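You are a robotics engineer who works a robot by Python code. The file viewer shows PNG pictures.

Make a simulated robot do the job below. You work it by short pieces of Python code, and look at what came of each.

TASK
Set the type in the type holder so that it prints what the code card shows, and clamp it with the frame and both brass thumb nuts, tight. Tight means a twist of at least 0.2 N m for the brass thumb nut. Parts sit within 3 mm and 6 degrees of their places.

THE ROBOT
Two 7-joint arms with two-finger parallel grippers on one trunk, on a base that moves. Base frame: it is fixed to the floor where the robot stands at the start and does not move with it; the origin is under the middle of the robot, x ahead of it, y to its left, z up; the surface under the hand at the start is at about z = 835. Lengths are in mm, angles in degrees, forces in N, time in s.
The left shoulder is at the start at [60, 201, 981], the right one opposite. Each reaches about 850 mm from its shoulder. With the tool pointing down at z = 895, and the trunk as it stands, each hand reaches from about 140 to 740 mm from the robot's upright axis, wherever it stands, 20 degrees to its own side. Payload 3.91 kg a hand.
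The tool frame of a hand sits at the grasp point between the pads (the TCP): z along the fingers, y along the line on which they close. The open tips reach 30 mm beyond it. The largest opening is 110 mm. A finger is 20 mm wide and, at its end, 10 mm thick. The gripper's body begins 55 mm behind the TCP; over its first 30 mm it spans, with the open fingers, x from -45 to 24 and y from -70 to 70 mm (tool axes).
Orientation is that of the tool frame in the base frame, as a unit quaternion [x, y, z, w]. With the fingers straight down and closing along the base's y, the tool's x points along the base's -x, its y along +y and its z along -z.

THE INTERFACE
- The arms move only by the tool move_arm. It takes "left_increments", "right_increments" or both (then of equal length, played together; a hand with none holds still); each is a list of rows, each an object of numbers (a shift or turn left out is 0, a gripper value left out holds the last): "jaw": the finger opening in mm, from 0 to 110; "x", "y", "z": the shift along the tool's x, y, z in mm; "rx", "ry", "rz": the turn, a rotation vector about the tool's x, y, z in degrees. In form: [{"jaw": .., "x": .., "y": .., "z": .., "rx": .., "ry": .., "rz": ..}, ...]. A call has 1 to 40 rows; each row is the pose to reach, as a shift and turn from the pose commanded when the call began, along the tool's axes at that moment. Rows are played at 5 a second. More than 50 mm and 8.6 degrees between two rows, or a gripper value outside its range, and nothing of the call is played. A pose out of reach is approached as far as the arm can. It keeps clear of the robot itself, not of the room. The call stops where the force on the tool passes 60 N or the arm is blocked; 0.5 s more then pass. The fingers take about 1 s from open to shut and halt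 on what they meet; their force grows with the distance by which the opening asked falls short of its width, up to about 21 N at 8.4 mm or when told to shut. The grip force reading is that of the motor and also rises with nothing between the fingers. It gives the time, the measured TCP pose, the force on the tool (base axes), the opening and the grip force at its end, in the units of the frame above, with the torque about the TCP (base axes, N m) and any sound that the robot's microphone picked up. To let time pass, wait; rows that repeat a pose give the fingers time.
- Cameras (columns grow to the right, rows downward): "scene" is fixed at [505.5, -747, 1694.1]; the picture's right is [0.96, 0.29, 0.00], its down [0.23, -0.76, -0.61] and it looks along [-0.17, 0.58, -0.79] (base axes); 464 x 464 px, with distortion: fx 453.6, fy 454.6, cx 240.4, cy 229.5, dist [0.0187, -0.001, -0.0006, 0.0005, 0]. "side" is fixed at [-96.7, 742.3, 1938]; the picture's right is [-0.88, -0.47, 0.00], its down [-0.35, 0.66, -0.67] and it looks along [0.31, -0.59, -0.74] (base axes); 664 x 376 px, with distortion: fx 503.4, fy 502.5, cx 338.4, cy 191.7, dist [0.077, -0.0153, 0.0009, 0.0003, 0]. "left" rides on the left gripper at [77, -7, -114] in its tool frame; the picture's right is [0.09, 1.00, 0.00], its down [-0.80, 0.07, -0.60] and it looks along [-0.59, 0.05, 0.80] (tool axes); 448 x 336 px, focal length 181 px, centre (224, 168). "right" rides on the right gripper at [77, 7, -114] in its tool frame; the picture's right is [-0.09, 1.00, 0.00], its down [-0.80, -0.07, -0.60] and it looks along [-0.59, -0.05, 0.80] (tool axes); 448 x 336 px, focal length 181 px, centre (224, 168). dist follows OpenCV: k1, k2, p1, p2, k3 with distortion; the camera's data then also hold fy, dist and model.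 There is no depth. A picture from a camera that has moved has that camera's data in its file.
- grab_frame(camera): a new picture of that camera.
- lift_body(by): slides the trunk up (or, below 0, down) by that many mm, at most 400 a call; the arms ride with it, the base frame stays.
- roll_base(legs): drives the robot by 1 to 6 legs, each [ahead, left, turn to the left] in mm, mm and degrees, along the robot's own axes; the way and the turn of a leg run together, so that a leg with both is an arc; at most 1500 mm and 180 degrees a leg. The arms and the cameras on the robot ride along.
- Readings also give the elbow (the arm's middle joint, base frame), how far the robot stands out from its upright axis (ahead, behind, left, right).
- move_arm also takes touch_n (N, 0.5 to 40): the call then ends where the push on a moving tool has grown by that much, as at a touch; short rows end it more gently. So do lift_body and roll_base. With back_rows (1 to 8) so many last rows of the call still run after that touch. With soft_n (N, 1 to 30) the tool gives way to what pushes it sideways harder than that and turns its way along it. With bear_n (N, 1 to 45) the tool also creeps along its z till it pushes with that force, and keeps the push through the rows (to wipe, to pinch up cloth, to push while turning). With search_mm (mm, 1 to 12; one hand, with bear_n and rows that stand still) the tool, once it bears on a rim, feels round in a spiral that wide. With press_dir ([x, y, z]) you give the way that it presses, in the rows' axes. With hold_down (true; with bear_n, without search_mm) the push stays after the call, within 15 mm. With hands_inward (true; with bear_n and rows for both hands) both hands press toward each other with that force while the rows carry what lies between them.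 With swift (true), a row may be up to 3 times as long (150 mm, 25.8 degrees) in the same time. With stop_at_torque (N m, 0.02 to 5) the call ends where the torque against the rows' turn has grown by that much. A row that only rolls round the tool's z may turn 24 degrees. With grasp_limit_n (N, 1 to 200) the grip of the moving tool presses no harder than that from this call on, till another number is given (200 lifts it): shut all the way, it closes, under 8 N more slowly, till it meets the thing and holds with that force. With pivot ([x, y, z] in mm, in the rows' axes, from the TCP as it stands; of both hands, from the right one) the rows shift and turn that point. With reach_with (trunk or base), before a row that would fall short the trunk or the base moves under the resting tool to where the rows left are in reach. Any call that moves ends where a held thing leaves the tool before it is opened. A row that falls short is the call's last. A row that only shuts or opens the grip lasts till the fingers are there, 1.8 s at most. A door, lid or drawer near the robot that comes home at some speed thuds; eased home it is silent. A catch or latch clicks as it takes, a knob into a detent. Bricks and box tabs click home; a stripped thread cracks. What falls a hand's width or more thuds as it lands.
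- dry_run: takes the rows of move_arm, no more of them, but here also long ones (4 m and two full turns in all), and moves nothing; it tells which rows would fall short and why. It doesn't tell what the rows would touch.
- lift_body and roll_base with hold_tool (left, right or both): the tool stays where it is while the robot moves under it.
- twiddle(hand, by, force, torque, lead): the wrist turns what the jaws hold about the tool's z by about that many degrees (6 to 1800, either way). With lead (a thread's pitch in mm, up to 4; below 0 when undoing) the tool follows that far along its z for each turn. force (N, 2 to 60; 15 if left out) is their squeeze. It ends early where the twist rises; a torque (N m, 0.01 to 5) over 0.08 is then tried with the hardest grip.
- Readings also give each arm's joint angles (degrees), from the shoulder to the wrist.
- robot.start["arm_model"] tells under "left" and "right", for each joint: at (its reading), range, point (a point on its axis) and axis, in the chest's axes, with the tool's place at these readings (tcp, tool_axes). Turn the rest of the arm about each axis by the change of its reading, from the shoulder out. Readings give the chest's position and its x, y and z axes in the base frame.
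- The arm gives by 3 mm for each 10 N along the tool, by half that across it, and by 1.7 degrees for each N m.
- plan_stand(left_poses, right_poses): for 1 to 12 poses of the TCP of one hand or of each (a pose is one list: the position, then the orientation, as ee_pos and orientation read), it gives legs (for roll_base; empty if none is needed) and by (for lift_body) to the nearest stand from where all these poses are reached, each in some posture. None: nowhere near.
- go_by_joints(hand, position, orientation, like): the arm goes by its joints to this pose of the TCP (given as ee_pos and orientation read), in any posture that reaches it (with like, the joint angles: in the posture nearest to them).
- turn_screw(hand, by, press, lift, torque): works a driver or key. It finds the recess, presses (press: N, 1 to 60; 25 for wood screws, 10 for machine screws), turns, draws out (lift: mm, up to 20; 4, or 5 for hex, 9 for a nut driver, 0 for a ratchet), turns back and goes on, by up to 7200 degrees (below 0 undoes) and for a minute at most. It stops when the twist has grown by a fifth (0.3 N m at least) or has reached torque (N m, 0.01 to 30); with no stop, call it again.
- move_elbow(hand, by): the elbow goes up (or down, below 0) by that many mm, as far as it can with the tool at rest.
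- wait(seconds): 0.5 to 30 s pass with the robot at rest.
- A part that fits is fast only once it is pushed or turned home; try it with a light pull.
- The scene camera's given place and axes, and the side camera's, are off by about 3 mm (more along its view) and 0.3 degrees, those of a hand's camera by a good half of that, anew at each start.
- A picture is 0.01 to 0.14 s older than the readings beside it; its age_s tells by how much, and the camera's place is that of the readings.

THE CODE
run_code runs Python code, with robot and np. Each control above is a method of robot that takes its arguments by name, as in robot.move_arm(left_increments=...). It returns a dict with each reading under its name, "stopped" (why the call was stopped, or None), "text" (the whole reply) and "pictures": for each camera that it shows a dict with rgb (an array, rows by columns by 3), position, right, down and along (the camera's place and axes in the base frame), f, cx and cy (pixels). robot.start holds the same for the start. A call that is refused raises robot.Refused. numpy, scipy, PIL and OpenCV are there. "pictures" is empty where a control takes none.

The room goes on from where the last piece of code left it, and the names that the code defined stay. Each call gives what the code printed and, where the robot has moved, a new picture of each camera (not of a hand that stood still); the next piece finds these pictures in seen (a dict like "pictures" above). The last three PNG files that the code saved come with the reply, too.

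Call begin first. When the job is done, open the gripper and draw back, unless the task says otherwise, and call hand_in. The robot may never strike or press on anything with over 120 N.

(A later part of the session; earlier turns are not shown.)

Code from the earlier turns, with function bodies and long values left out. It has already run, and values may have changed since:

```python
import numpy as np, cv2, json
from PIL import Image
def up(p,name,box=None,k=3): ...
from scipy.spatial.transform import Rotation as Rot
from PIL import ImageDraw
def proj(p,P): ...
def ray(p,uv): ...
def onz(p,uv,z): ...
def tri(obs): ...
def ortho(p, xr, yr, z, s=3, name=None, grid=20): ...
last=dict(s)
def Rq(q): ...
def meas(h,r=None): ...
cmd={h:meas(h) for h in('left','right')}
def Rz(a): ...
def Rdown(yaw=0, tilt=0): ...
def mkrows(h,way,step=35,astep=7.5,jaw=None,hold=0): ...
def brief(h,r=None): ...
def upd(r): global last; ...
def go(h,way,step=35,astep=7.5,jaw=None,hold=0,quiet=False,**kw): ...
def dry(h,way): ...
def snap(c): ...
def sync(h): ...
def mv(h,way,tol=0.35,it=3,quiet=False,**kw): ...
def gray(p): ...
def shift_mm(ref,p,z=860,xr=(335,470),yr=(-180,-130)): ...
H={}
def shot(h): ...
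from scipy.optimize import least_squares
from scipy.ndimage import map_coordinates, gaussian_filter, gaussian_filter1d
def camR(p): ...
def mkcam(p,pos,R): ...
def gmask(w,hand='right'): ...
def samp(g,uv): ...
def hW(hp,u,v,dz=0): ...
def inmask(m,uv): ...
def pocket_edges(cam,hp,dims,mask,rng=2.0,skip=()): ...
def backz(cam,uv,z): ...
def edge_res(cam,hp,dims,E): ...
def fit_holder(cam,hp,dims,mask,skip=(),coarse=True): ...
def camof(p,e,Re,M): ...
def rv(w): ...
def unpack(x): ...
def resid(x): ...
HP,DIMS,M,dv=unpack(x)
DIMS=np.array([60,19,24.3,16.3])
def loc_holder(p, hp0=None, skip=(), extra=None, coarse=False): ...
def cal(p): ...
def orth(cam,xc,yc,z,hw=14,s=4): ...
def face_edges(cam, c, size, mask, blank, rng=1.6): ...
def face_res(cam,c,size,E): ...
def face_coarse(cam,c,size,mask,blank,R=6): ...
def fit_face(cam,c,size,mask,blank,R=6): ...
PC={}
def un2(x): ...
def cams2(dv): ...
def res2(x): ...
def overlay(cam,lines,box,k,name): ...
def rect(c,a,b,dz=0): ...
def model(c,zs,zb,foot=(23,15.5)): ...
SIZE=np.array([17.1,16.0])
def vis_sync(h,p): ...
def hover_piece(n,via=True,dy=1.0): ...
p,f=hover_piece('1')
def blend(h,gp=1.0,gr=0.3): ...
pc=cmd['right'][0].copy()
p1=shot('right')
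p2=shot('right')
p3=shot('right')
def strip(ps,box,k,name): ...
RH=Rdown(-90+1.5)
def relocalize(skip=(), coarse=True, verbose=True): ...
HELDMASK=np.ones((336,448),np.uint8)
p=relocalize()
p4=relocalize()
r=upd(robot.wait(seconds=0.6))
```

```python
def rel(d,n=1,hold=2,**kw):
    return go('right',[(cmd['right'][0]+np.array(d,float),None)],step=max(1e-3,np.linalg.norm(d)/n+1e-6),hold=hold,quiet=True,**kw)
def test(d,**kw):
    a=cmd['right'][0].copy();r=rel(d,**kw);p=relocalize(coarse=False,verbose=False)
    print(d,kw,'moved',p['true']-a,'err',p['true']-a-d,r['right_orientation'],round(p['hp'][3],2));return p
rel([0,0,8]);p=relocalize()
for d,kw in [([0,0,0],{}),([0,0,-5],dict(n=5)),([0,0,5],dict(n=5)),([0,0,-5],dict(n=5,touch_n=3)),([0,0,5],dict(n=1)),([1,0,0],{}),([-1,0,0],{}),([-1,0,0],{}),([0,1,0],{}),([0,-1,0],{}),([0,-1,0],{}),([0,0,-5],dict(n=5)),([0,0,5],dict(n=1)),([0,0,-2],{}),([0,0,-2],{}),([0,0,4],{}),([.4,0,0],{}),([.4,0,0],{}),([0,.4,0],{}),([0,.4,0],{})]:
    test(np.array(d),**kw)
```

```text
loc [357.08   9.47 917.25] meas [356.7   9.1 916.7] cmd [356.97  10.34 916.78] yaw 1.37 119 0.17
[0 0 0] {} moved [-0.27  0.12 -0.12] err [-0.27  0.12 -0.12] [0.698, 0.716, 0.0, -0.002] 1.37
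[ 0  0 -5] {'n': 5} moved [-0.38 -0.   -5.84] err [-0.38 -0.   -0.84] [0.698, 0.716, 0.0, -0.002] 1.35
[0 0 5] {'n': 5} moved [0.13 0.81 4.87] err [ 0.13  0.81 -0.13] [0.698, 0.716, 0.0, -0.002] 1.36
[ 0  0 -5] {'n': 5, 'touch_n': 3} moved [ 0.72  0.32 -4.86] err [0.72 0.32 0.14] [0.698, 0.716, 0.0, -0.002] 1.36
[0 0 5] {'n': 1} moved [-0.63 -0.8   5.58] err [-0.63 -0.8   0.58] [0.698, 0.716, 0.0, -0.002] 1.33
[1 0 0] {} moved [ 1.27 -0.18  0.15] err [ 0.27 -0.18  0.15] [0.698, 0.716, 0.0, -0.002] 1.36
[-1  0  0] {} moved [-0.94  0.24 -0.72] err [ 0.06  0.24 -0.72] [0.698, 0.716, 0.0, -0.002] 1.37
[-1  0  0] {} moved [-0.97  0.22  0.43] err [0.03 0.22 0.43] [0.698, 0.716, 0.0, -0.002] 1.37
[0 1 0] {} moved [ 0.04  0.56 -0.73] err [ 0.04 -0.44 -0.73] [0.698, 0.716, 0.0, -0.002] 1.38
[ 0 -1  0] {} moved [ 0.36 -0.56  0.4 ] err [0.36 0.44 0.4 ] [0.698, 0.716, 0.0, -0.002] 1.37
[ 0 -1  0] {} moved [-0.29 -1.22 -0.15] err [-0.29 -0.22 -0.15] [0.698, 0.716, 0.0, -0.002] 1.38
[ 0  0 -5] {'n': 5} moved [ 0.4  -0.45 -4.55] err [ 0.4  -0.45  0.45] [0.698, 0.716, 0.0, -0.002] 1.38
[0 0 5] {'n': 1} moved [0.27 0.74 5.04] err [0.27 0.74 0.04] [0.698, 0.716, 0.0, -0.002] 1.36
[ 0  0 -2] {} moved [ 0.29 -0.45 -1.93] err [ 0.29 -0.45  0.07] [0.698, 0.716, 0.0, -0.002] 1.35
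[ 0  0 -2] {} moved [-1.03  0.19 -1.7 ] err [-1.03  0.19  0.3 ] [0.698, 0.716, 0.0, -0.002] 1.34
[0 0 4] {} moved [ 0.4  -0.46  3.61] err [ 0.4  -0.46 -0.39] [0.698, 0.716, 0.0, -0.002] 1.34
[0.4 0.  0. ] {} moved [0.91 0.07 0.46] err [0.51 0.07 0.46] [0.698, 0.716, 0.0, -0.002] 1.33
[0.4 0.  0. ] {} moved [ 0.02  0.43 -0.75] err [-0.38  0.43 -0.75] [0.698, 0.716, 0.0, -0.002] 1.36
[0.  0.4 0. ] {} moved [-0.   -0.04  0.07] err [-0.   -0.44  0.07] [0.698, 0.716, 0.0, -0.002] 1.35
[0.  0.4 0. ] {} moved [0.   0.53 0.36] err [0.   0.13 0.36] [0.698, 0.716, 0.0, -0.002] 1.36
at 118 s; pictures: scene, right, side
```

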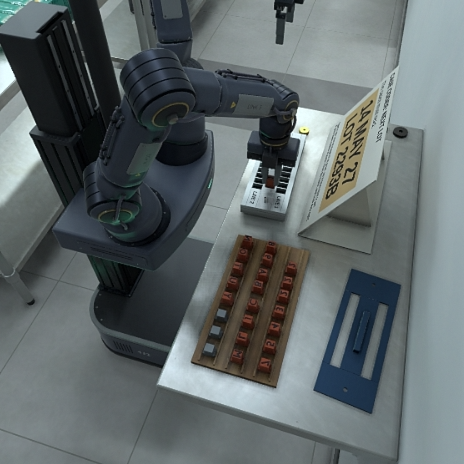

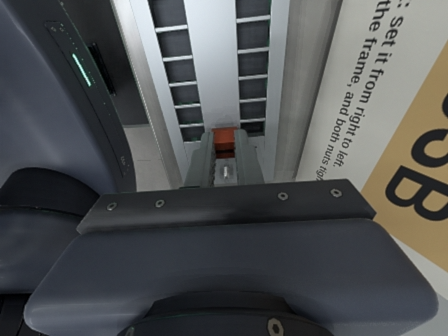

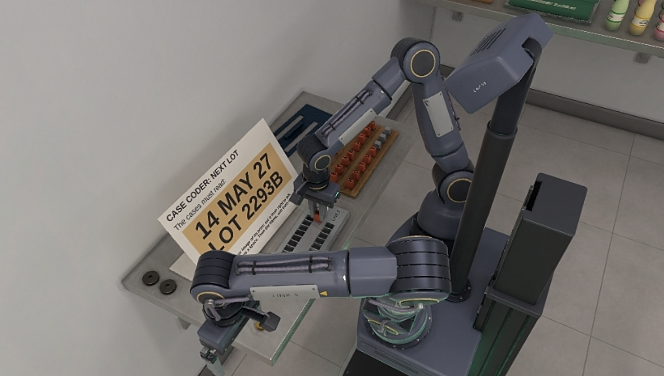

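```python
def toolcam(p): return mkcam(p,M[0],M[1])
p=shot('right');tc=toolcam(p)
# rectified onto the plane x=7 (front face), y across, z along
ys=np.arange(-20,20,.1);zs=np.arange(50,-25,-.1)
Y,Z=np.meshgrid(ys,zs)
def rectx(tc,xf):
    uv=proj(tc,np.stack([np.full_like(Y,xf),Y,Z],-1)).astype(np.float32)
    return cv2.remap(tc['rgb'],uv[...,0]-.5,uv[...,1]-.5,cv2.INTER_CUBIC)
im=rectx(tc,7)
I=Image.fromarray(im);D=ImageDraw.Draw(I)
for z in range(-20,50,5): D.line([(0,(50-z)*10),(20,(50-z)*10)],fill=(0,255,0));D.text((22,(50-z)*10-5),str(z),fill=(0,255,0))
for y in(-12,-8.5,0,8.5,12): D.line([((y+20)*10,0),((y+20)*10,100)],fill=(0,255,0))
I=I.resize((600,1125));I.save('a.png')
pr=im[:,160:240].astype(float).mean(1)
for z,v in list(zip(zs,pr))[::10]: print(round(z,1),v.round())
```

```text
50.0 [92. 95. 98.]
49.0 [91. 94. 97.]
48.0 [92. 95. 97.]
47.0 [94. 95. 97.]
46.0 [95. 95. 97.]
45.0 [96. 92. 93.]
44.0 [92. 84. 84.]
43.0 [86. 72. 70.]
42.0 [80. 60. 56.]
41.0 [79. 52. 46.]
40.0 [81. 49. 40.]
39.0 [86. 49. 39.]
38.0 [92. 49. 38.]
37.0 [97. 51. 37.]
36.0 [103.  53.  38.]
35.0 [108.  55.  40.]
34.0 [111.  56.  40.]
33.0 [111.  55.  39.]
32.0 [110.  53.  37.]
31.0 [110.  53.  37.]
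30.0 [111.  53.  37.]
29.0 [112.  54.  38.]
28.0 [113.  55.  39.]
27.0 [113.  55.  39.]
26.0 [114.  55.  39.]
25.0 [115.  55.  39.]
24.0 [116.  56.  39.]
23.0 [116.  56.  40.]
22.0 [117.  56.  39.]
21.0 [117.  56.  39.]
20.0 [116.  56.  38.]
19.0 [117.  56.  38.]
18.0 [118.  56.  39.]
17.0 [119.  57.  40.]
16.0 [120.  59.  43.]
15.0 [119.  61.  45.]
14.0 [108.  54.  40.]
13.0 [86. 38. 25.]
12.0 [67. 25. 14.]
11.0 [60. 23. 12.]
10.0 [58. 24. 14.]
9.0 [58. 25. 15.]
8.0 [56. 24. 15.]
7.0 [56. 24. 15.]
6.0 [55. 24. 16.]
5.0 [53. 24. 17.]
4.0 [50. 25. 18.]
3.0 [41. 21. 16.]
2.0 [25. 12.  8.]
1.0 [13.  6.  4.]
-0.0 [10.  6.  5.]
-1.0 [14.  8.  7.]
-2.0 [24. 13. 11.]
-3.0 [36. 19. 15.]
-4.0 [43. 20. 15.]
-5.0 [45. 19. 13.]
-6.0 [45. 19. 13.]
-7.0 [42. 18. 11.]
-8.0 [39. 20. 16.]
-9.0 [52. 40. 38.]
-10.0 [79. 75. 75.]
-11.0 [90. 92. 93.]
-12.0 [85. 89. 91.]
-13.0 [85. 90. 92.]
-14.0 [87. 92. 94.]
-15.0 [87. 92. 93.]
-16.0 [85. 90. 91.]
-17.0 [80. 85. 86.]
-18.0 [77. 82. 82.]
-19.0 [82. 87. 87.]
-20.0 [ 95.  99. 100.]
-21.0 [ 96. 100. 101.]
-22.0 [ 96. 101. 101.]
-23.0 [ 95.  99. 100.]
-24.0 [ 96. 100. 100.]
at 118 s; pictures: a.png
```

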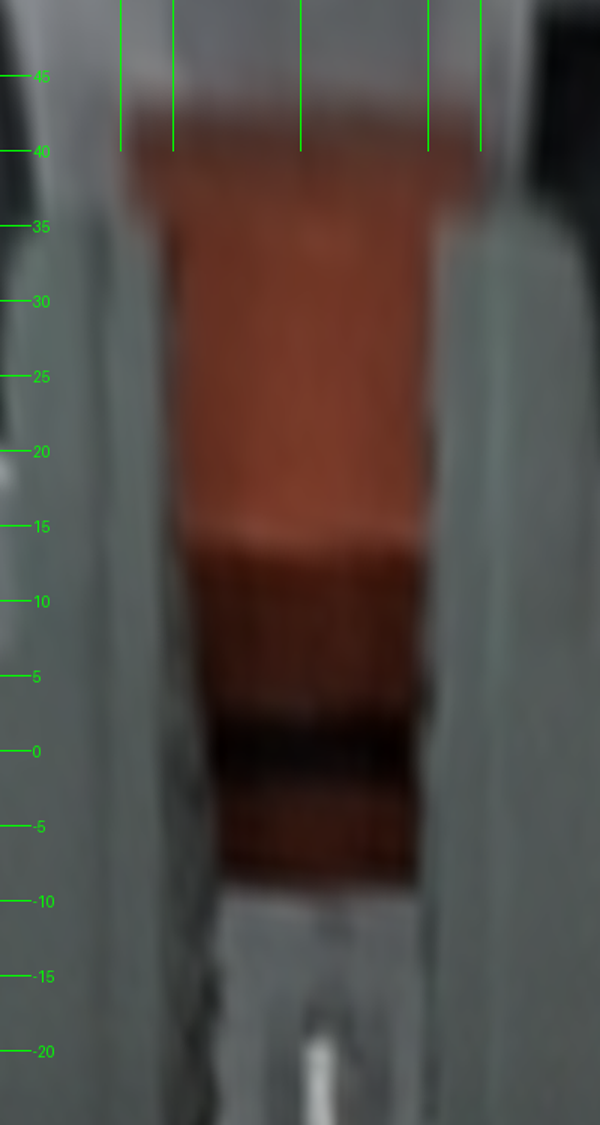

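```python
def pocketW(row,k): return hW(HP,row*30.,(k-4)*19.)
def align(row,k,off,zb,skip,gap=2.0,tol=0.3,n=5):
    tgt=pocketW(row,k)-RH@np.array([off[0],off[1],0]);tgt[2]=HP[2]+zb+gap
    est=None
    for it in range(n):
        go('right',[(tgt,None)],step=10,hold=2,quiet=True)
        before=cmd['right'][0].copy()
        p=relocalize(skip,coarse=(it==0),verbose=False)
        e=p['true']-tgt
        print('  align',e,'yaw',round(p['hp'][3],2),p['nE'],round(p['sd'],2))
        # the commanded pose is between what was asked and what is seen
        g=1 if it==0 and np.linalg.norm(e[:2])>1.2 else 0.6
        cmd['right']=(before+g*e,cmd['right'][1])
        if it>0 and np.linalg.norm(e[:2])<tol+0.1*it: break
    return p,tgt
rel([0,0,6])
pk=pocketW(1,0);go('right',[([pk[0],pk[1]+1.3,922],None)],hold=2);p=relocalize()
p,tgt=align(1,0,(-1.3,0.2),44.3,())
r=go('right',[(tgt-[0,0,12],None)],step=0.8,touch_n=4)
p5=relocalize()
r=upd(robot.wait(seconds=0.6)); print(r['right_mean force'],'depth',HP[2]+44.3-p5['true'][2],p5['true']-tgt)
strip([p,p5],(180,90,270,170),8,'a.png')
```

```text
right t 119.4 pos [385.    8.1 920.3] err [-0.1 -1.8 -1.7] [ 0.16  0.16 -0.04] F [0.0, 0.0, -0.1] T [-0.01, 0.0, 0.02] w 16.2 g 12.3 stop None
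  loc [384.87   8.52 921.23] meas [385.    8.1 920.3] cmd [385.05   9.94 922.  ] yaw 1.42 124 0.16
  align [-1.12  1.01 -0.15] yaw 1.38 119 0.16
  align [ 0.58 -0.03  0.22] yaw 1.41 118 0.16
  align [ 0.55 -0.02  0.22] yaw 1.38 118 0.17
  align [ 0.54 -0.01  0.2 ] yaw 1.38 118 0.16
right t 124.2 pos [385.3  11.9 908.4] err [0.5 2.  9.7] [ 0.16  0.16 -0.04] F [0.6, -0.5, -0.1] T [-0.02, 0.0, -0.01] w 16.2 g 12.2 stop stopped in row 6 (right hand): the force on the tool changed by as much as was asked; the commanded pose now lies on the row's line, as far along as the tool got
  loc [384.82  11.5  909.  ] meas [385.3  11.9 908.4] cmd [385.3  11.9 908.4] yaw 1.38 119 0.17
[0.05, 0.23, -0.14] depth -0.2658176285085574 [ 0.    1.57 -1.73]
at 125 s; pictures: scene, right, side, a.png
```

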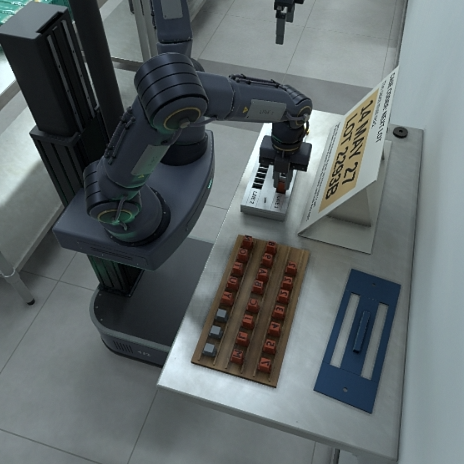

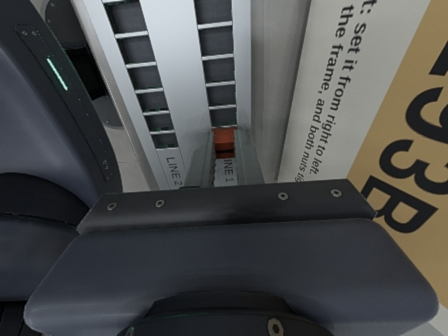

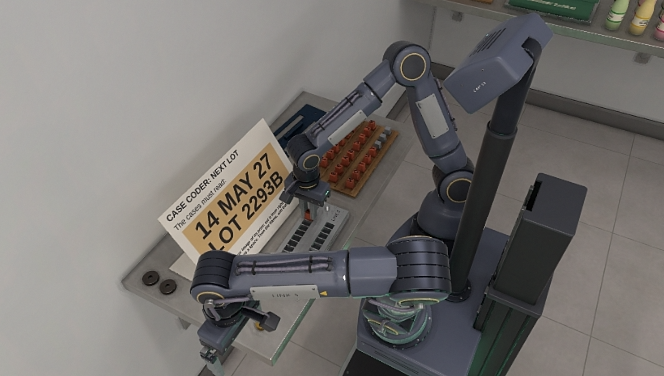

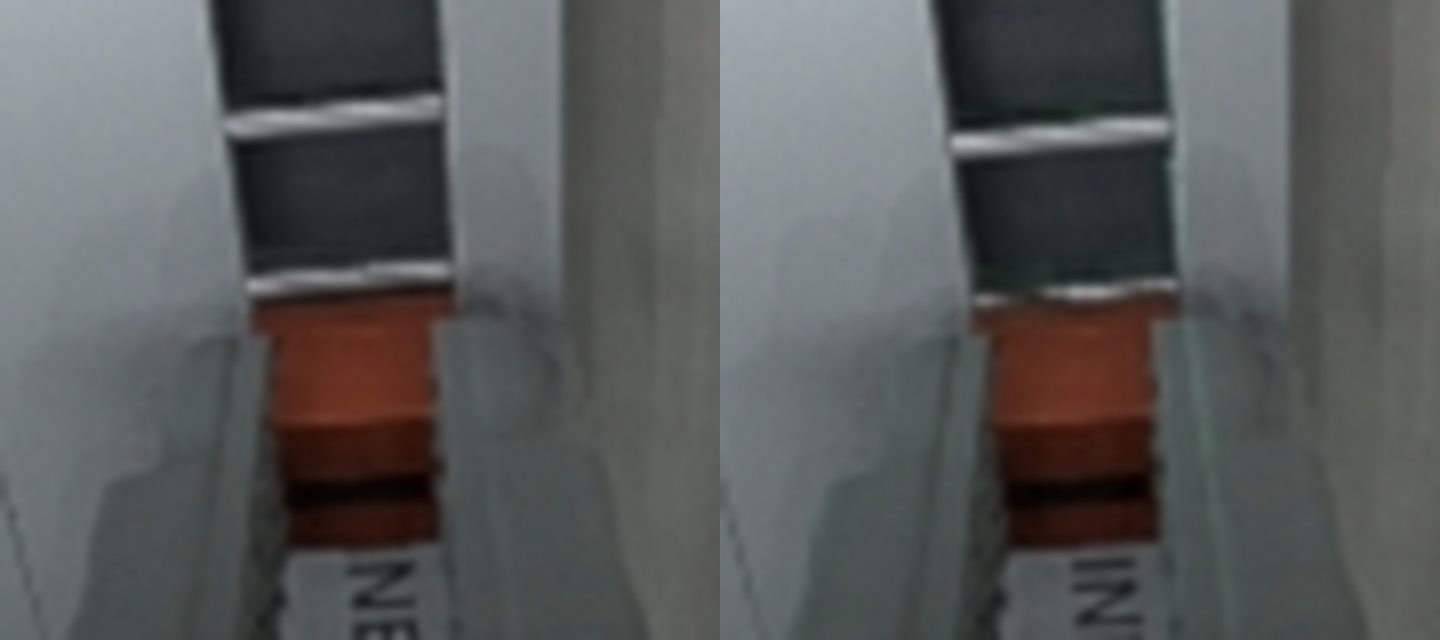

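```python
rel([0,0,2.5])
p,tgt=align(1,0,(-1.3,0.2),44.3,(),gap=1.2)
for i in range(3):
    r=rel([0,0,-1.5],hold=3);c=cmd['right'][0].copy()
    p5=relocalize(verbose=False,coarse=False);cmd['right']=(c,cmd['right'][1])
    print(r['right_mean force'],'depth',round(HP[2]+44.3-p5['true'][2],2),p5['true']-tgt)
    if r['right_mean force'][2]>3: break
strip([p,p5],(180,90,270,170),8,'a.png')
```

```text
align [-0.33 -0.95  0.22] yaw 1.41 119 0.17
  align [-0.24 -0.43 -0.47] yaw 1.39 118 0.17
  align [-0.2   0.1   0.84] yaw 1.38 118 0.17
[0.36, -0.04, -0.21] depth 0.34 [-0.61 -0.02 -1.54]
[0.55, -0.9, 1.39] depth 0.92 [-0.01 -0.11 -2.12]
[0.25, -1.87, 2.0] depth 2.54 [ 0.15 -0.18 -3.74]
at 130 s; pictures: scene, side, a.png
```

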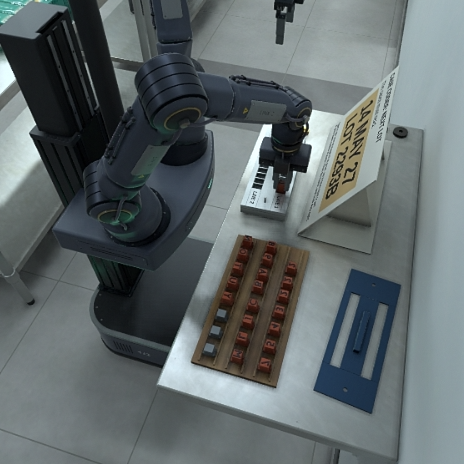

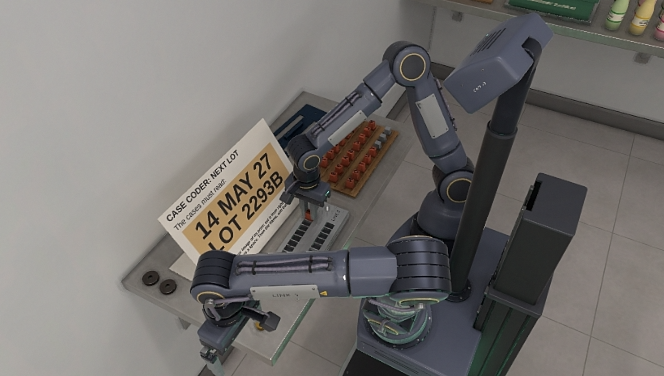

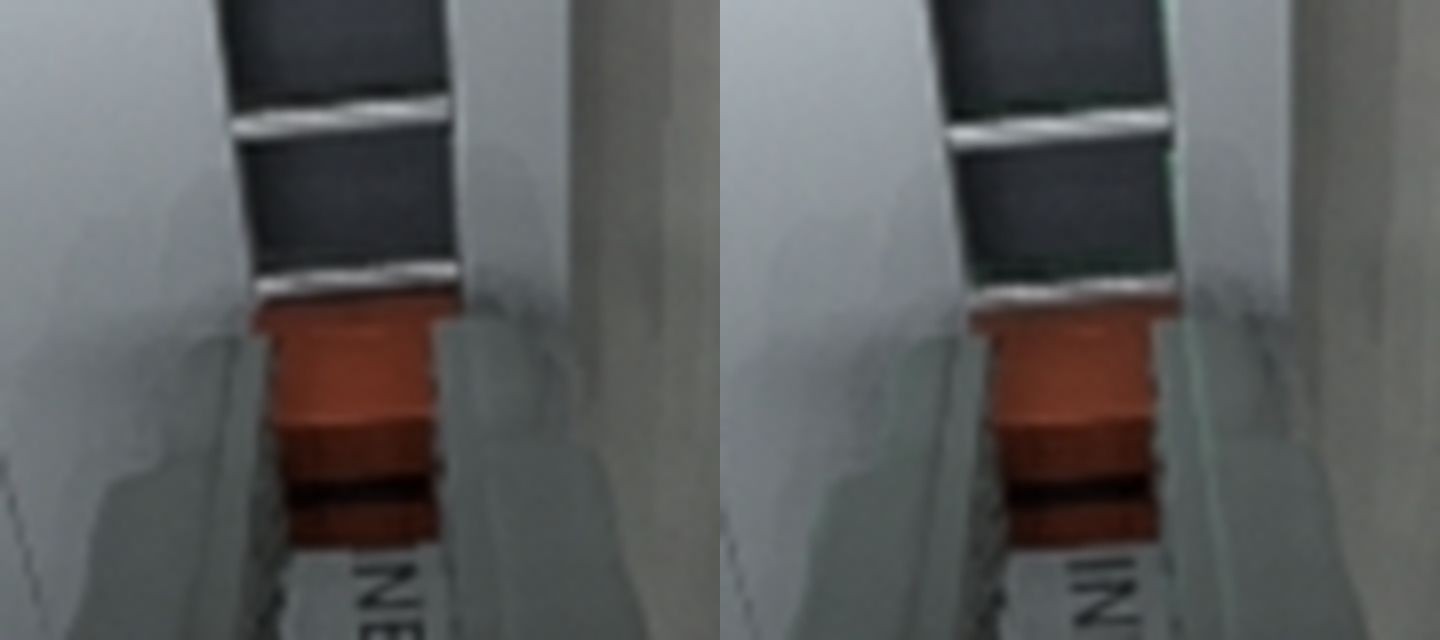

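```python
F=np.array(last['right_mean force'])
for i in range(7):
    r=rel([0.12*F[0],0.12*F[1],-1.3],hold=3);c=cmd['right'][0].copy();F=np.array(r['right_mean force'])
    p5=relocalize(verbose=False,coarse=False);cmd['right']=(c,cmd['right'][1])
    print(F,'depth',round(HP[2]+44.3-p5['true'][2],2),p5['true']-tgt,c-tgt)
    if F[2]>4: break
strip([p,p5],(180,90,270,170),8,'a.png')
```

```text
[-0.16 -2.17  0.94] depth 4.01 [ 0.18 -0.17 -5.21] [-0.09 -0.16 -5.29]
[-0.38 -1.86  1.12] depth 5.54 [ 0.2  -0.16 -6.74] [-0.11 -0.42 -6.59]
[ 0.43 -1.9   0.97] depth 7.07 [ 0.18 -0.17 -8.27] [-0.15 -0.65 -7.89]
[ 0.04  0.06 -0.04] depth 8.83 [  0.43  -0.64 -10.03] [-0.1  -0.87 -9.19]
[-0.51  0.36  0.66] depth 9.24 [  0.61  -0.79 -10.44] [ -0.1   -0.87 -10.49]
[1.11 0.02 0.28] depth 10.0 [ -0.01  -0.75 -11.2 ] [ -0.16  -0.82 -11.79]
[1.35 0.84 4.08] depth 9.98 [ -0.12  -0.75 -11.18] [ -0.03  -0.82 -13.09]
at 137 s; pictures: scene, right, side, a.png
```

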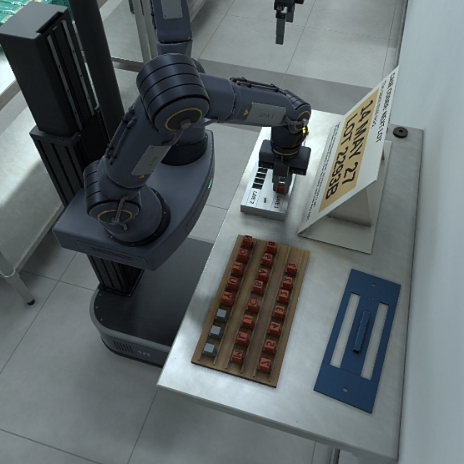

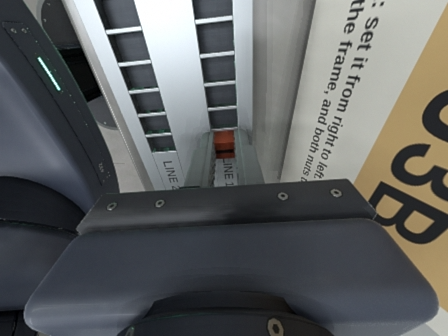

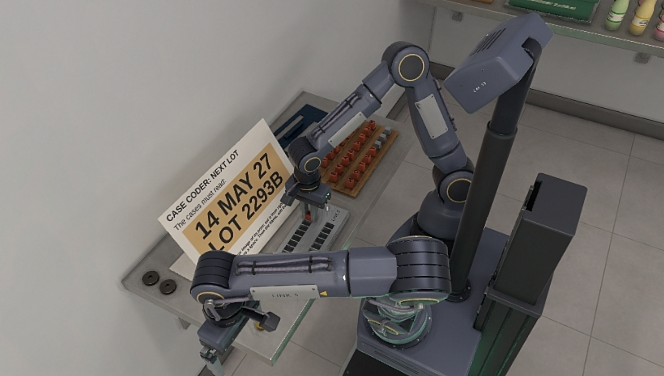

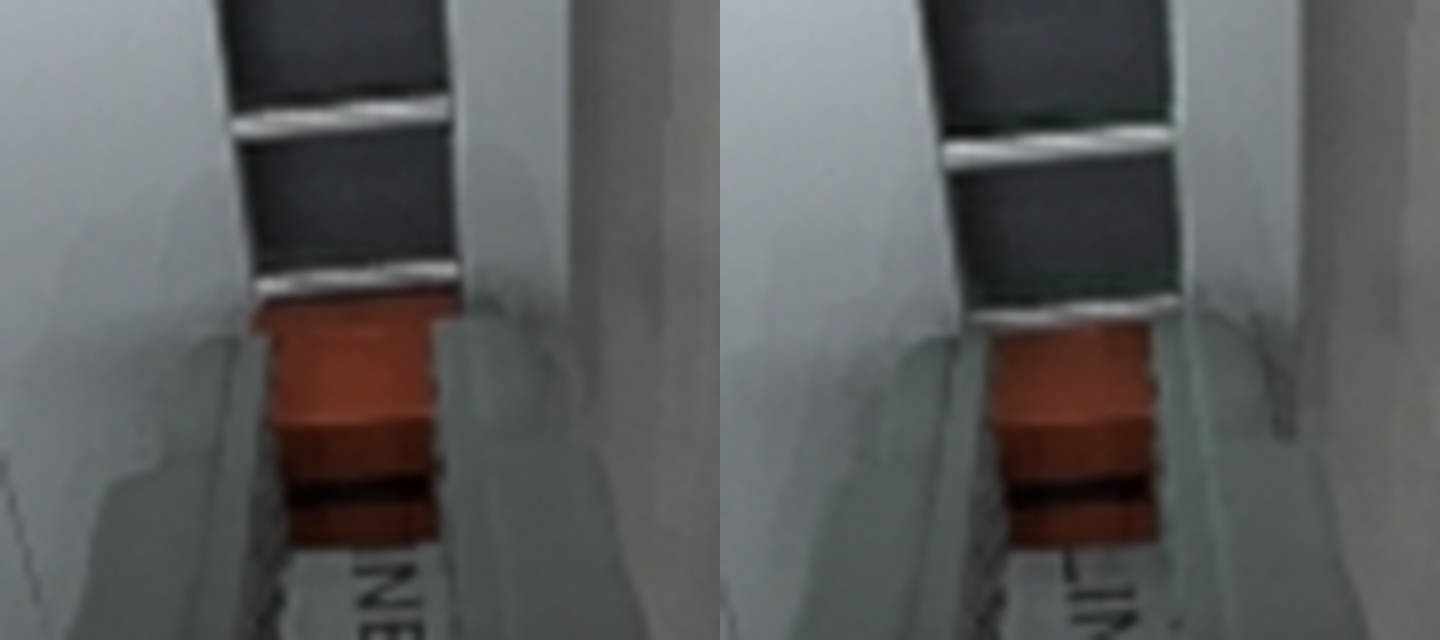

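```python
pheld1=p
rel([0,0,1.2],hold=1)
go('right',[(cmd['right'][0],None)],jaw=30,hold=3)
rel([0,0,28],n=3)
HELD0=HELDMASK
p6=relocalize(((1,0),))
cam=camof(p6,p6['true'],Rz(HP[3]-p6['hp'][3])@p6['ee'][1],M)
c=np.r_[pocketW(1,0)+[0,0,20],HP[3]]
f,E,sd=fit_face(cam,c,SIZE,gmask(30),False,2);print(f-c,sd)
overlay(cam,[(rect(c,17,16),(0,255,0)),(rect(c,24.3,16.3,-20),(255,255,0))],(170,70,290,190),9,'a.png')
```

```text
right t 138.4 pos [385.4   9.  897.4] err [ 0.6 -0.1 -0.6] [ 0.    0.   -0.04] F [1.0, -0.8, -0.3] T [-0.01, 0.01, 0.0] w 30.3 g 0.0 stop None
  loc [384.98   9.3  925.56] meas [384.7   8.8 925.3] cmd [384.8    9.11 926.04] yaw 1.37 122 0.16
[-0.82  2.14  0.   -7.65] 9
at 140 s; pictures: scene, right, side, a.png
```

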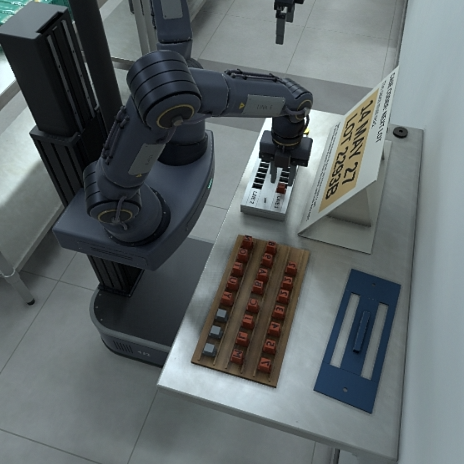

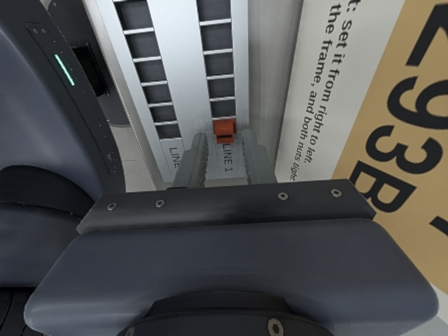

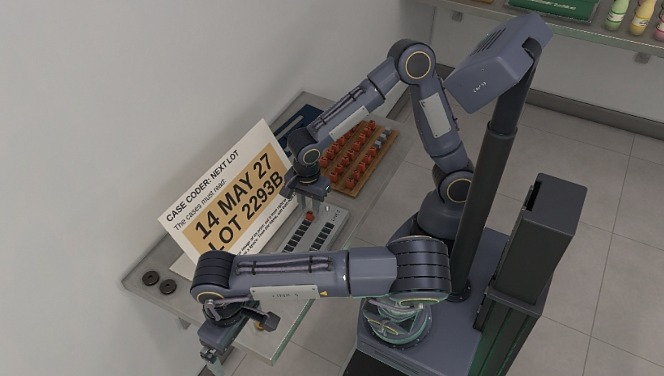

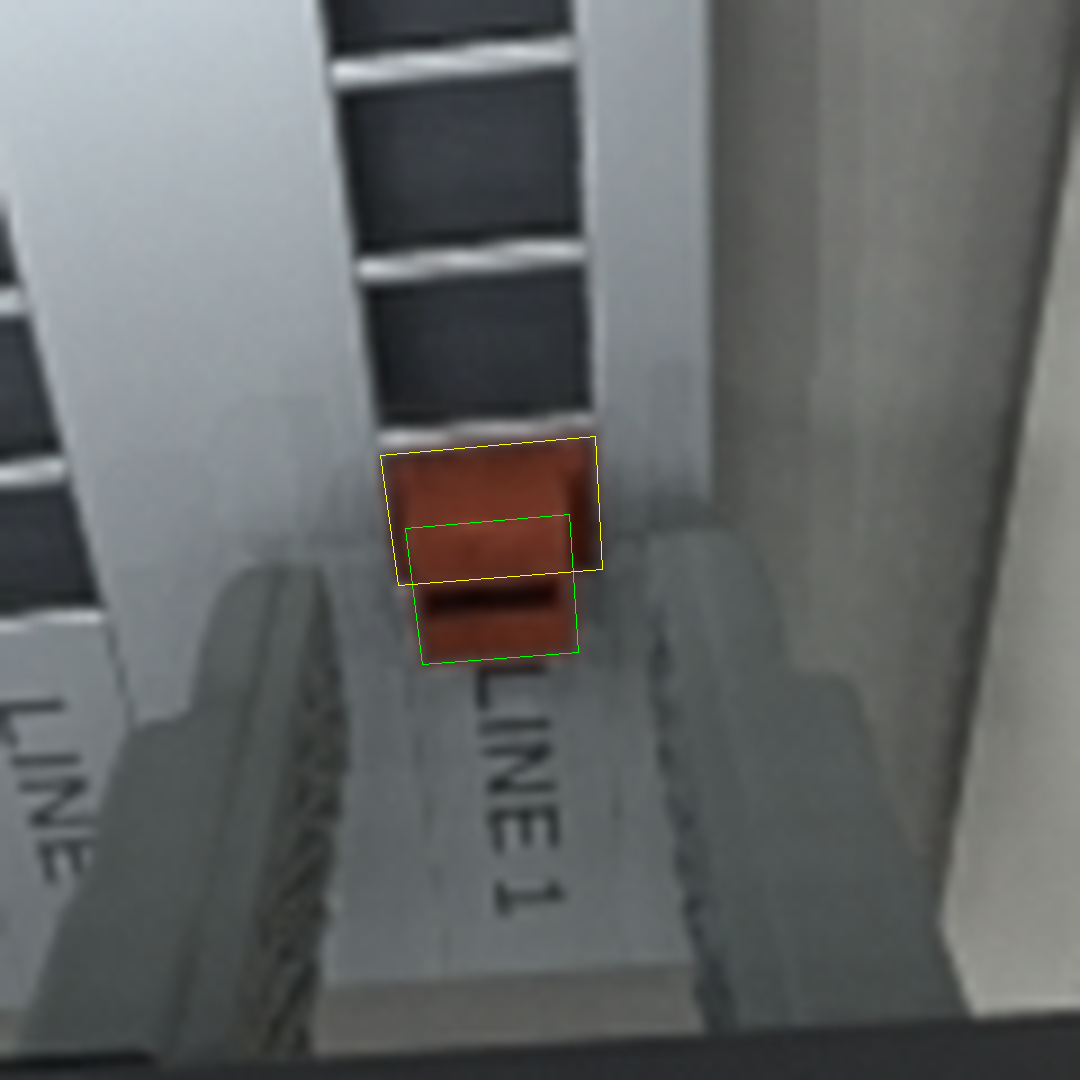

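```python
# extra lines: (axis, position, from, to, kind) kind: +1/-1 step sign along +axis, 0 dark seam
XL=[[0,55,-140,140,-1],[0,-55,-140,140,1],[1,145,-50,50,-1],[0,17.7,90,140,0],[0,-17.7,90,140,0],[0,42.3,90,140,0],[0,-42.3,90,140,0]]
def line_edges(cam,hp,mask,rng=1.5,lines=None):
    g=gray(cam);t=np.arange(-rng,rng+.01,.1);out=[]
    for j,(ax,pos,a,b,kind) in enumerate(lines or XL):
        for c in np.arange(a+4,b,8):
            o=c+np.linspace(-4,4,9)
            A=(pos+t)[:,None]+0*o;B=o+0*t[:,None]
            W=hW(hp,A,B) if ax==0 else hW(hp,B,A)
            if ((W-cam['position'])@cam['along']).min()<20: continue
            uv=proj(cam,W)
            if not inmask(mask,uv).all(): continue
            pr=samp(g,uv).mean(1)
            d=kind*gaussian_filter1d(pr,2,order=1,mode='nearest') if kind else gaussian_filter1d(pr,3,order=2,mode='nearest')*4
            i=np.argmax(d)
            if i<3 or i>len(t)-4 or d[i]<0.8: continue
            di=0.5*(d[i-1]-d[i+1])/(d[i-1]-2*d[i]+d[i+1]);px=uv[i,4]+di*(uv[i+1,4]-uv[i-1,4])/2
            out.append((px[0],px[1],ax,pos,j))
    return np.array(out).reshape(-1,5)
def line_res(cam,hp,E):
    W=backz(cam,E[:,:2],hp[2]);c,s_=np.cos(np.radians(hp[3])),np.sin(np.radians(hp[3]))
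    dx=W[:,0]-hp[0];dy=W[:,1]-hp[1];u=c*dx+s_*dy;v=-s_*dx+c*dy
    return np.where(E[:,2]==0,u,v)-E[:,3]
for i in(2,3,4,5,17):
    p=H[i];hp,E,sd=loc_holder(p,coarse=True);cam=cal(p);L=line_edges(cam,hp,gmask(110),2.2);rr=line_res(cam,hp,L)
    print(i,[(int((L[:,4]==j).sum()),round(float(np.median(rr[L[:,4]==j])),2),round(float(np.std(rr[L[:,4]==j])),2)) if (L[:,4]==j).any() else None for j in range(len(XL))])
def inhand(p,zb,ht,show=None):
    tc=toolcam(p);im=rectx(tc,7).astype(float);pr=im[:,150:250].mean(1)
    gd=np.linalg.norm(gaussian_filter1d(pr,6,axis=0,order=1),axis=1)
    cx,cz=M[0][0],M[0][2]
    def zr(x,z): return (cx-7)/(cx-x)*(z-cz)+cz
    def xr(zq,z): return cx-(cx-7)*(z-cz)/(zq-cz)
    out=[]
    for (x,z) in((7,zb),(7,zb-ht),(-9,zb-ht)):
        w=abs(zs-zr(x,z))<(5 if z==zb else 3.5);i=np.argmax(gd*w);out.append((xr(zs[i],z),gd[i]))
    if show: Image.fromarray(im.astype(np.uint8)).save(show)
    return np.array(out)
for q in(p3,p4,pheld1): print(inhand(q,44.3,30).T)
```

```text
2 [(15, -0.2, 0.1), (21, 0.17, 0.22), None, None, None, None, None]
3 [(14, -0.16, 0.1), (21, 0.11, 0.24), None, None, None, None, (1, -0.12, 0.0)]
4 [(18, -0.26, 0.14), (20, 0.09, 0.18), (3, -0.88, 0.06), (6, -0.2, 0.05), (6, -0.14, 0.03), (5, -0.31, 0.17), (6, -0.17, 0.02)]
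5 [(16, -0.27, 0.2), (16, 0.02, 0.08), (12, -0.2, 0.08), (6, -0.34, 0.14), (6, -0.31, 0.04), (3, -0.38, 0.17), (6, -0.27, 0.04)]
17 [(14, -0.16, 0.09), (18, 0.15, 0.22), None, None, None, None, None]
[[ 6.51  6.4  -8.85]
 [ 0.81  2.63  1.98]]
[[ 6.38  6.4  -8.69]
 [ 2.49  2.01  3.77]]
[[ 7.91  6.45 -8.93]
 [ 3.96  2.38  4.33]]
at 140 s; pictures: none, as the robot has not moved
```

```python
XL=[[0,54.8,-140,140,-1],[0,-54.9,-140,140,1],[1,144.75,-50,50,-1],[0,17.45,90,140,0],[0,-17.95,90,140,0],[0,42.0,90,140,0],[0,-42.5,90,140,0]]
FILLED={(1,0):'1'}
def occl_mask(cam,hp):
    m=np.ones((336,448),np.uint8)
    for (row,k) in FILLED:
        c=np.r_[hW(hp,row*30.,(k-4)*19.),hp[3]]
        P=np.r_[rect(c,26,17,0),rect(c,21,20,22)]
        if ((P-cam['position'])@cam['along']).min()<20: continue
        cv2.fillConvexPoly(m,cv2.convexHull(np.round(proj(cam,P)).astype(np.int32)),0)
    return m
def locate(p,guess=None,coarse=False):
    e,Re=p['ee'];cam=camof(p,e,Re,M);skip=tuple(FILLED)
    hp=HP.copy()
    if guess is not None: hp[:3]+=e-guess
    m=gmask(p['w'])*HELDMASK*occl_mask(cam,hp)
    def fit(hp,rngs):
        for rng in rngs:
            E=pocket_edges(cam,hp,DIMS,m,rng,skip).reshape(-1,6);L=line_edges(cam,hp,m,rng+.3)
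            f=lambda x:np.r_[edge_res(cam,x,DIMS,E),0.7*line_res(cam,x,L),(x[2]-hp[2])*.05,(x[1]-hp[1])*.02]
            r=least_squares(f,hp,loss='soft_l1',f_scale=.2);hp=r.x
        return hp,E,L,r
    hp,E,L,r=fit(hp,(2.6,1.8,1.2))
    ny=int((E[:,4]==1).sum()+(L[:,2]==1).sum())
    p['hp']=hp;p['true']=HP[:3]+Rz(HP[3]-hp[3])@(e-hp[:3]);p['nE']=len(E)+len(L);p['ny']=ny;p['sd']=r.fun.std()
    return p
def look(gain=1.0):
    p=locate(shot('right'))
    if p['sd']>0.35 or p['ny']<3 or np.linalg.norm(p['true']-p['ee'][0])>3.5: raise RuntimeError(('bad loc',p['true'],p['ee'][0],p['sd'],p['ny']))
    c=cmd['right'][0];cmd['right']=(c+gain*(p['true']-c),cmd['right'][1]);return p
PICS={}
def pick(n,dy=1.5):
    c=PC[n];R=Rdown(-90+c[3]);pc=cmd['right'][0];bl=n[0]=='_'
    go('right',[([pc[0],pc[1],max(pc[2],935)],None),([c[0],c[1]+dy,935],R)],jaw=36,hold=2,quiet=True)
    blend('right',1,0.4)
    go('right',[([c[0],c[1]+dy,911],R)],hold=2,quiet=True);blend('right',0.6,0)
    zs_=[]
    for it in range(5):
        p=shot('right');e=p['ee'][0].copy();zs_.append(e[2]-cmd['right'][0][2]);e[2]=cmd['right'][0][2]+np.sum(zs_[1:])/(len(zs_)+1)
        cam=camof(p,e,p['ee'][1],M)
        f,E,sd=fit_face(cam,c,SIZE,gmask(p['w']),bl,4)
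        d=f[:2]+[0,dy]-e[:2]
        print(' hover',n,'face',f,len(E),round(sd,2),'d',d)
        if sd>0.5 or np.linalg.norm(f[:2]-c[:2])>4.5: PICS['bad']=(cam,f);raise RuntimeError('face not found')
        if np.linalg.norm(d)<0.9: break
        rel(np.r_[d*.8,0])
    PICS[n+'h']=(cam,f)
    pc=cmd['right'][0].copy();pc[2]+=np.sum(zs_[1:])/(len(zs_)+1);cmd['right']=(pc,cmd['right'][1])
    r=go('right',[([pc[0]+.5*d[0],pc[1]+.5*d[1],888.6],None)],step=6,hold=2,touch_n=5,quiet=True)
    if r['stopped']: raise RuntimeError('touched on the way down')
    z1=r['right_ee_pos'][2]
    r=go('right',[(cmd['right'][0],None)],jaw=0,hold=3,grasp_limit_n=15,quiet=True);z2=r['right_ee_pos'][2]
    PICS[n+'g']=shot('right')
    print(' grip',r['right_gripper_width'],r['right_grip_force'],r['right_mean force'],z1,z2)
    if not 15<r['right_gripper_width']<17.8: raise RuntimeError('grip width')
    rel([0,0,12],n=3,hold=0);go('right',[([pc[0],pc[1],945],None)],step=20,hold=1,quiet=True)
    PICS[n+'u']=shot('right')
    return (888.6+z1+z2)/3-844.1
def center_from(p,zb,ht):
    o=inhand(p,zb,ht);print('  inhand',o[:,0],o[:,1]);return o
def carry(n,row,k,zb):
    pk=pocketW(row,k);mid=hW(HP,0.,(k-4)*19.)
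    go('right',[([mid[0],mid[1]+1,945],RH)],hold=2,quiet=True);blend('right',1,0.5)
    go('right',[([mid[0],mid[1]+1,938],RH)],hold=2,quiet=True)
    p=look();PICS[n+'f']=p
    return p
def insert(n,row,k,zb,xc,recalc=None):
    pk=pocketW(row,k)
    pat=[(0,0),(0,0),(0,-.5),(0,.5),(.5,0),(-.5,0),(0,-1),(0,1)]
    first=True
    for dx,dy in pat:
        tgt=pk-RH@np.array([xc,-0.07,0])+[dx,dy,0];tgt[2]=HP[2]+zb+1.8
        if first:
            go('right',[([tgt[0],tgt[1]+.7,938],RH)],hold=2,quiet=True);look(.8)
            r=go('right',[(tgt+[0,.4,2],None)],step=5,hold=2,touch_n=5,quiet=True)
            if r['stopped']: raise RuntimeError('touched above the pocket')
            look(.7);first=False
        for it in range(5):
            if it and np.linalg.norm(tgt-cmd['right'][0])<.5: tgt[2]+=0.5*(-1)**it
            go('right',[(tgt,None)],hold=2,quiet=True);p=look(.5);e=p['true']-tgt
            print('  align',e,p['nE'],p['ny'],round(p['sd'],2),round(p['hp'][3],2))
            if np.linalg.norm(e[:2])<0.35+.06*it: break
        PICS[n+'a']=p
        F=np.zeros(3);depth=HP[2]+zb-p['true'][2];stuck=0
        for i in range(14):
            if depth<1.5 and F[2]<1.5: xy=tgt[:2]-cmd['right'][0][:2]
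            else: xy=np.clip(0.12*F[:2]*(abs(F[:2])>.7),-.4,.4)
            r=rel([xy[0],xy[1],-(2.2 if 2<depth<7 and F[2]<2.5 else 1.3)],hold=3);F=np.array(r['right_mean force'])
            p=look(0);d0=depth;depth=HP[2]+zb-p['true'][2]
            print('   F',F,'depth',round(depth,2),(p['true']-tgt)[:2])
            if F[2]>3 and depth-d0<0.45 or F[2]>7: break
        if depth>8.3 and F[2]>3:
            PICS[n+'s']=p;return depth,p
        if depth>2.5: raise RuntimeError('jammed part way')
        zb=p['true'][2]-HP[2]
        if recalc: xc=recalc(zb)
        print('  on the rim; zb',zb,'xc',xc)
        rel([0,0,p['true'][2]+2.2-cmd['right'][0][2]]);look(.6)
    raise RuntimeError('no entry')
def release(n,row,k):
    rel([0,0,1.2],hold=1)
    go('right',[(cmd['right'][0],None)],jaw=30,hold=3,quiet=True)
    c=cmd['right'][0];go('right',[([c[0],c[1],935],None)],step=10,hold=2,quiet=True)
    FILLED[(row,k)]=n;p=look(.7);PICS[n+'r']=p;return p
def setone(n,row,k):
    print('==',n,row,k);ht=24 if n[0]=='_' else 30
    zb=pick(n);p=carry(n,row,k,zb)
    def rc(zb):
        o=center_from(p,zb,ht);a=o[0,0]-7.1;b=(o[1,0]+o[2,0])/2+0.5
        if abs(a-b)>1.2: raise RuntimeError('in-hand edges disagree')
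        return 0.7*a+0.3*b
    xc=rc(zb);print('  zb',round(zb,2),'xc',round(xc,2))
    depth,q=insert(n,row,k,zb,xc,rc)
    print('  seated depth',round(depth,2),'centre by seat',(RH.T@(pocketW(row,k)-q['true']))[:2])
    release(n,row,k)
setone('L',-1,0)
strip([PICS['L'+a] for a in 'fasr'],(195,95,255,175),6,'a.png')
```

```text
== L -1 0
 hover L face [ 405.11 -389.57  873.99   -0.16] 16 0.18 d [0.31 0.23]
 grip 16.3 13.9 [0.09, 0.29, -0.21] 887.1 887.3
  inhand [  4.74   5.06 -10.35] [1.63 2.76 5.36]
  zb 43.57 xc -2.3
  align [-0.24 -0.23  0.21] 130 51 0.15 1.5
   F [-0.08  0.05 -0.08] depth -0.49 [0.6  0.59]
   F [-0.29 -0.09 -0.29] depth 1.29 [0.77 0.58]
   F [-0.94  0.25  1.18] depth 1.34 [0.79 0.34]
   F [-0.88 -1.35  6.91] depth 1.73 [0.47 0.43]
  inhand [ 5.48  5.92 -9.18] [1.63 2.79 5.36]
  on the rim; zb 41.836460796954384 xc -1.4738014400010697
  align [-0.17 -0.04  0.14] 128 51 0.15 1.34
   F [-0.14  0.12  0.03] depth -0.78 [ 0.04 -0.05]
   F [-1.12 -0.1   2.84] depth -0.49 [0.9  0.05]
   F [-1.24  0.02  6.32] depth -0.15 [0.62 0.2 ]
  inhand [ 5.41  5.83 -9.28] [1.63 2.79 5.36]
  on the rim; zb 41.98527412002613 xc -1.548926169081665
  align [ 0.13  0.07 -0.19] 128 51 0.14 1.48
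   F [-0.16 -0.04 -0.02] depth -1.04 [0.06 0.58]
   F [-0.3   1.13  1.91] depth -0.12 [0.12 0.55]
   F [1.82 0.85 1.01] depth 2.36 [-0.32  0.9 ]
   F [-0.16  1.31  0.92] depth 4.42 [-0.06  0.83]
   F [ 0.   -0.25  0.12] depth 6.94 [0.01 1.18]
   F [-0.06  0.57  0.03] depth 8.46 [0.24 0.85]
   F [ 0.29 -0.47  2.8 ] depth 9.26 [0.23 1.18]
   F [-0.51  0.04  4.33] depth 9.31 [0.26 1.08]
  seated depth 9.31 centre by seat [-2.12 -0.35]
at 176 s; pictures: scene, right, side, a.png
```

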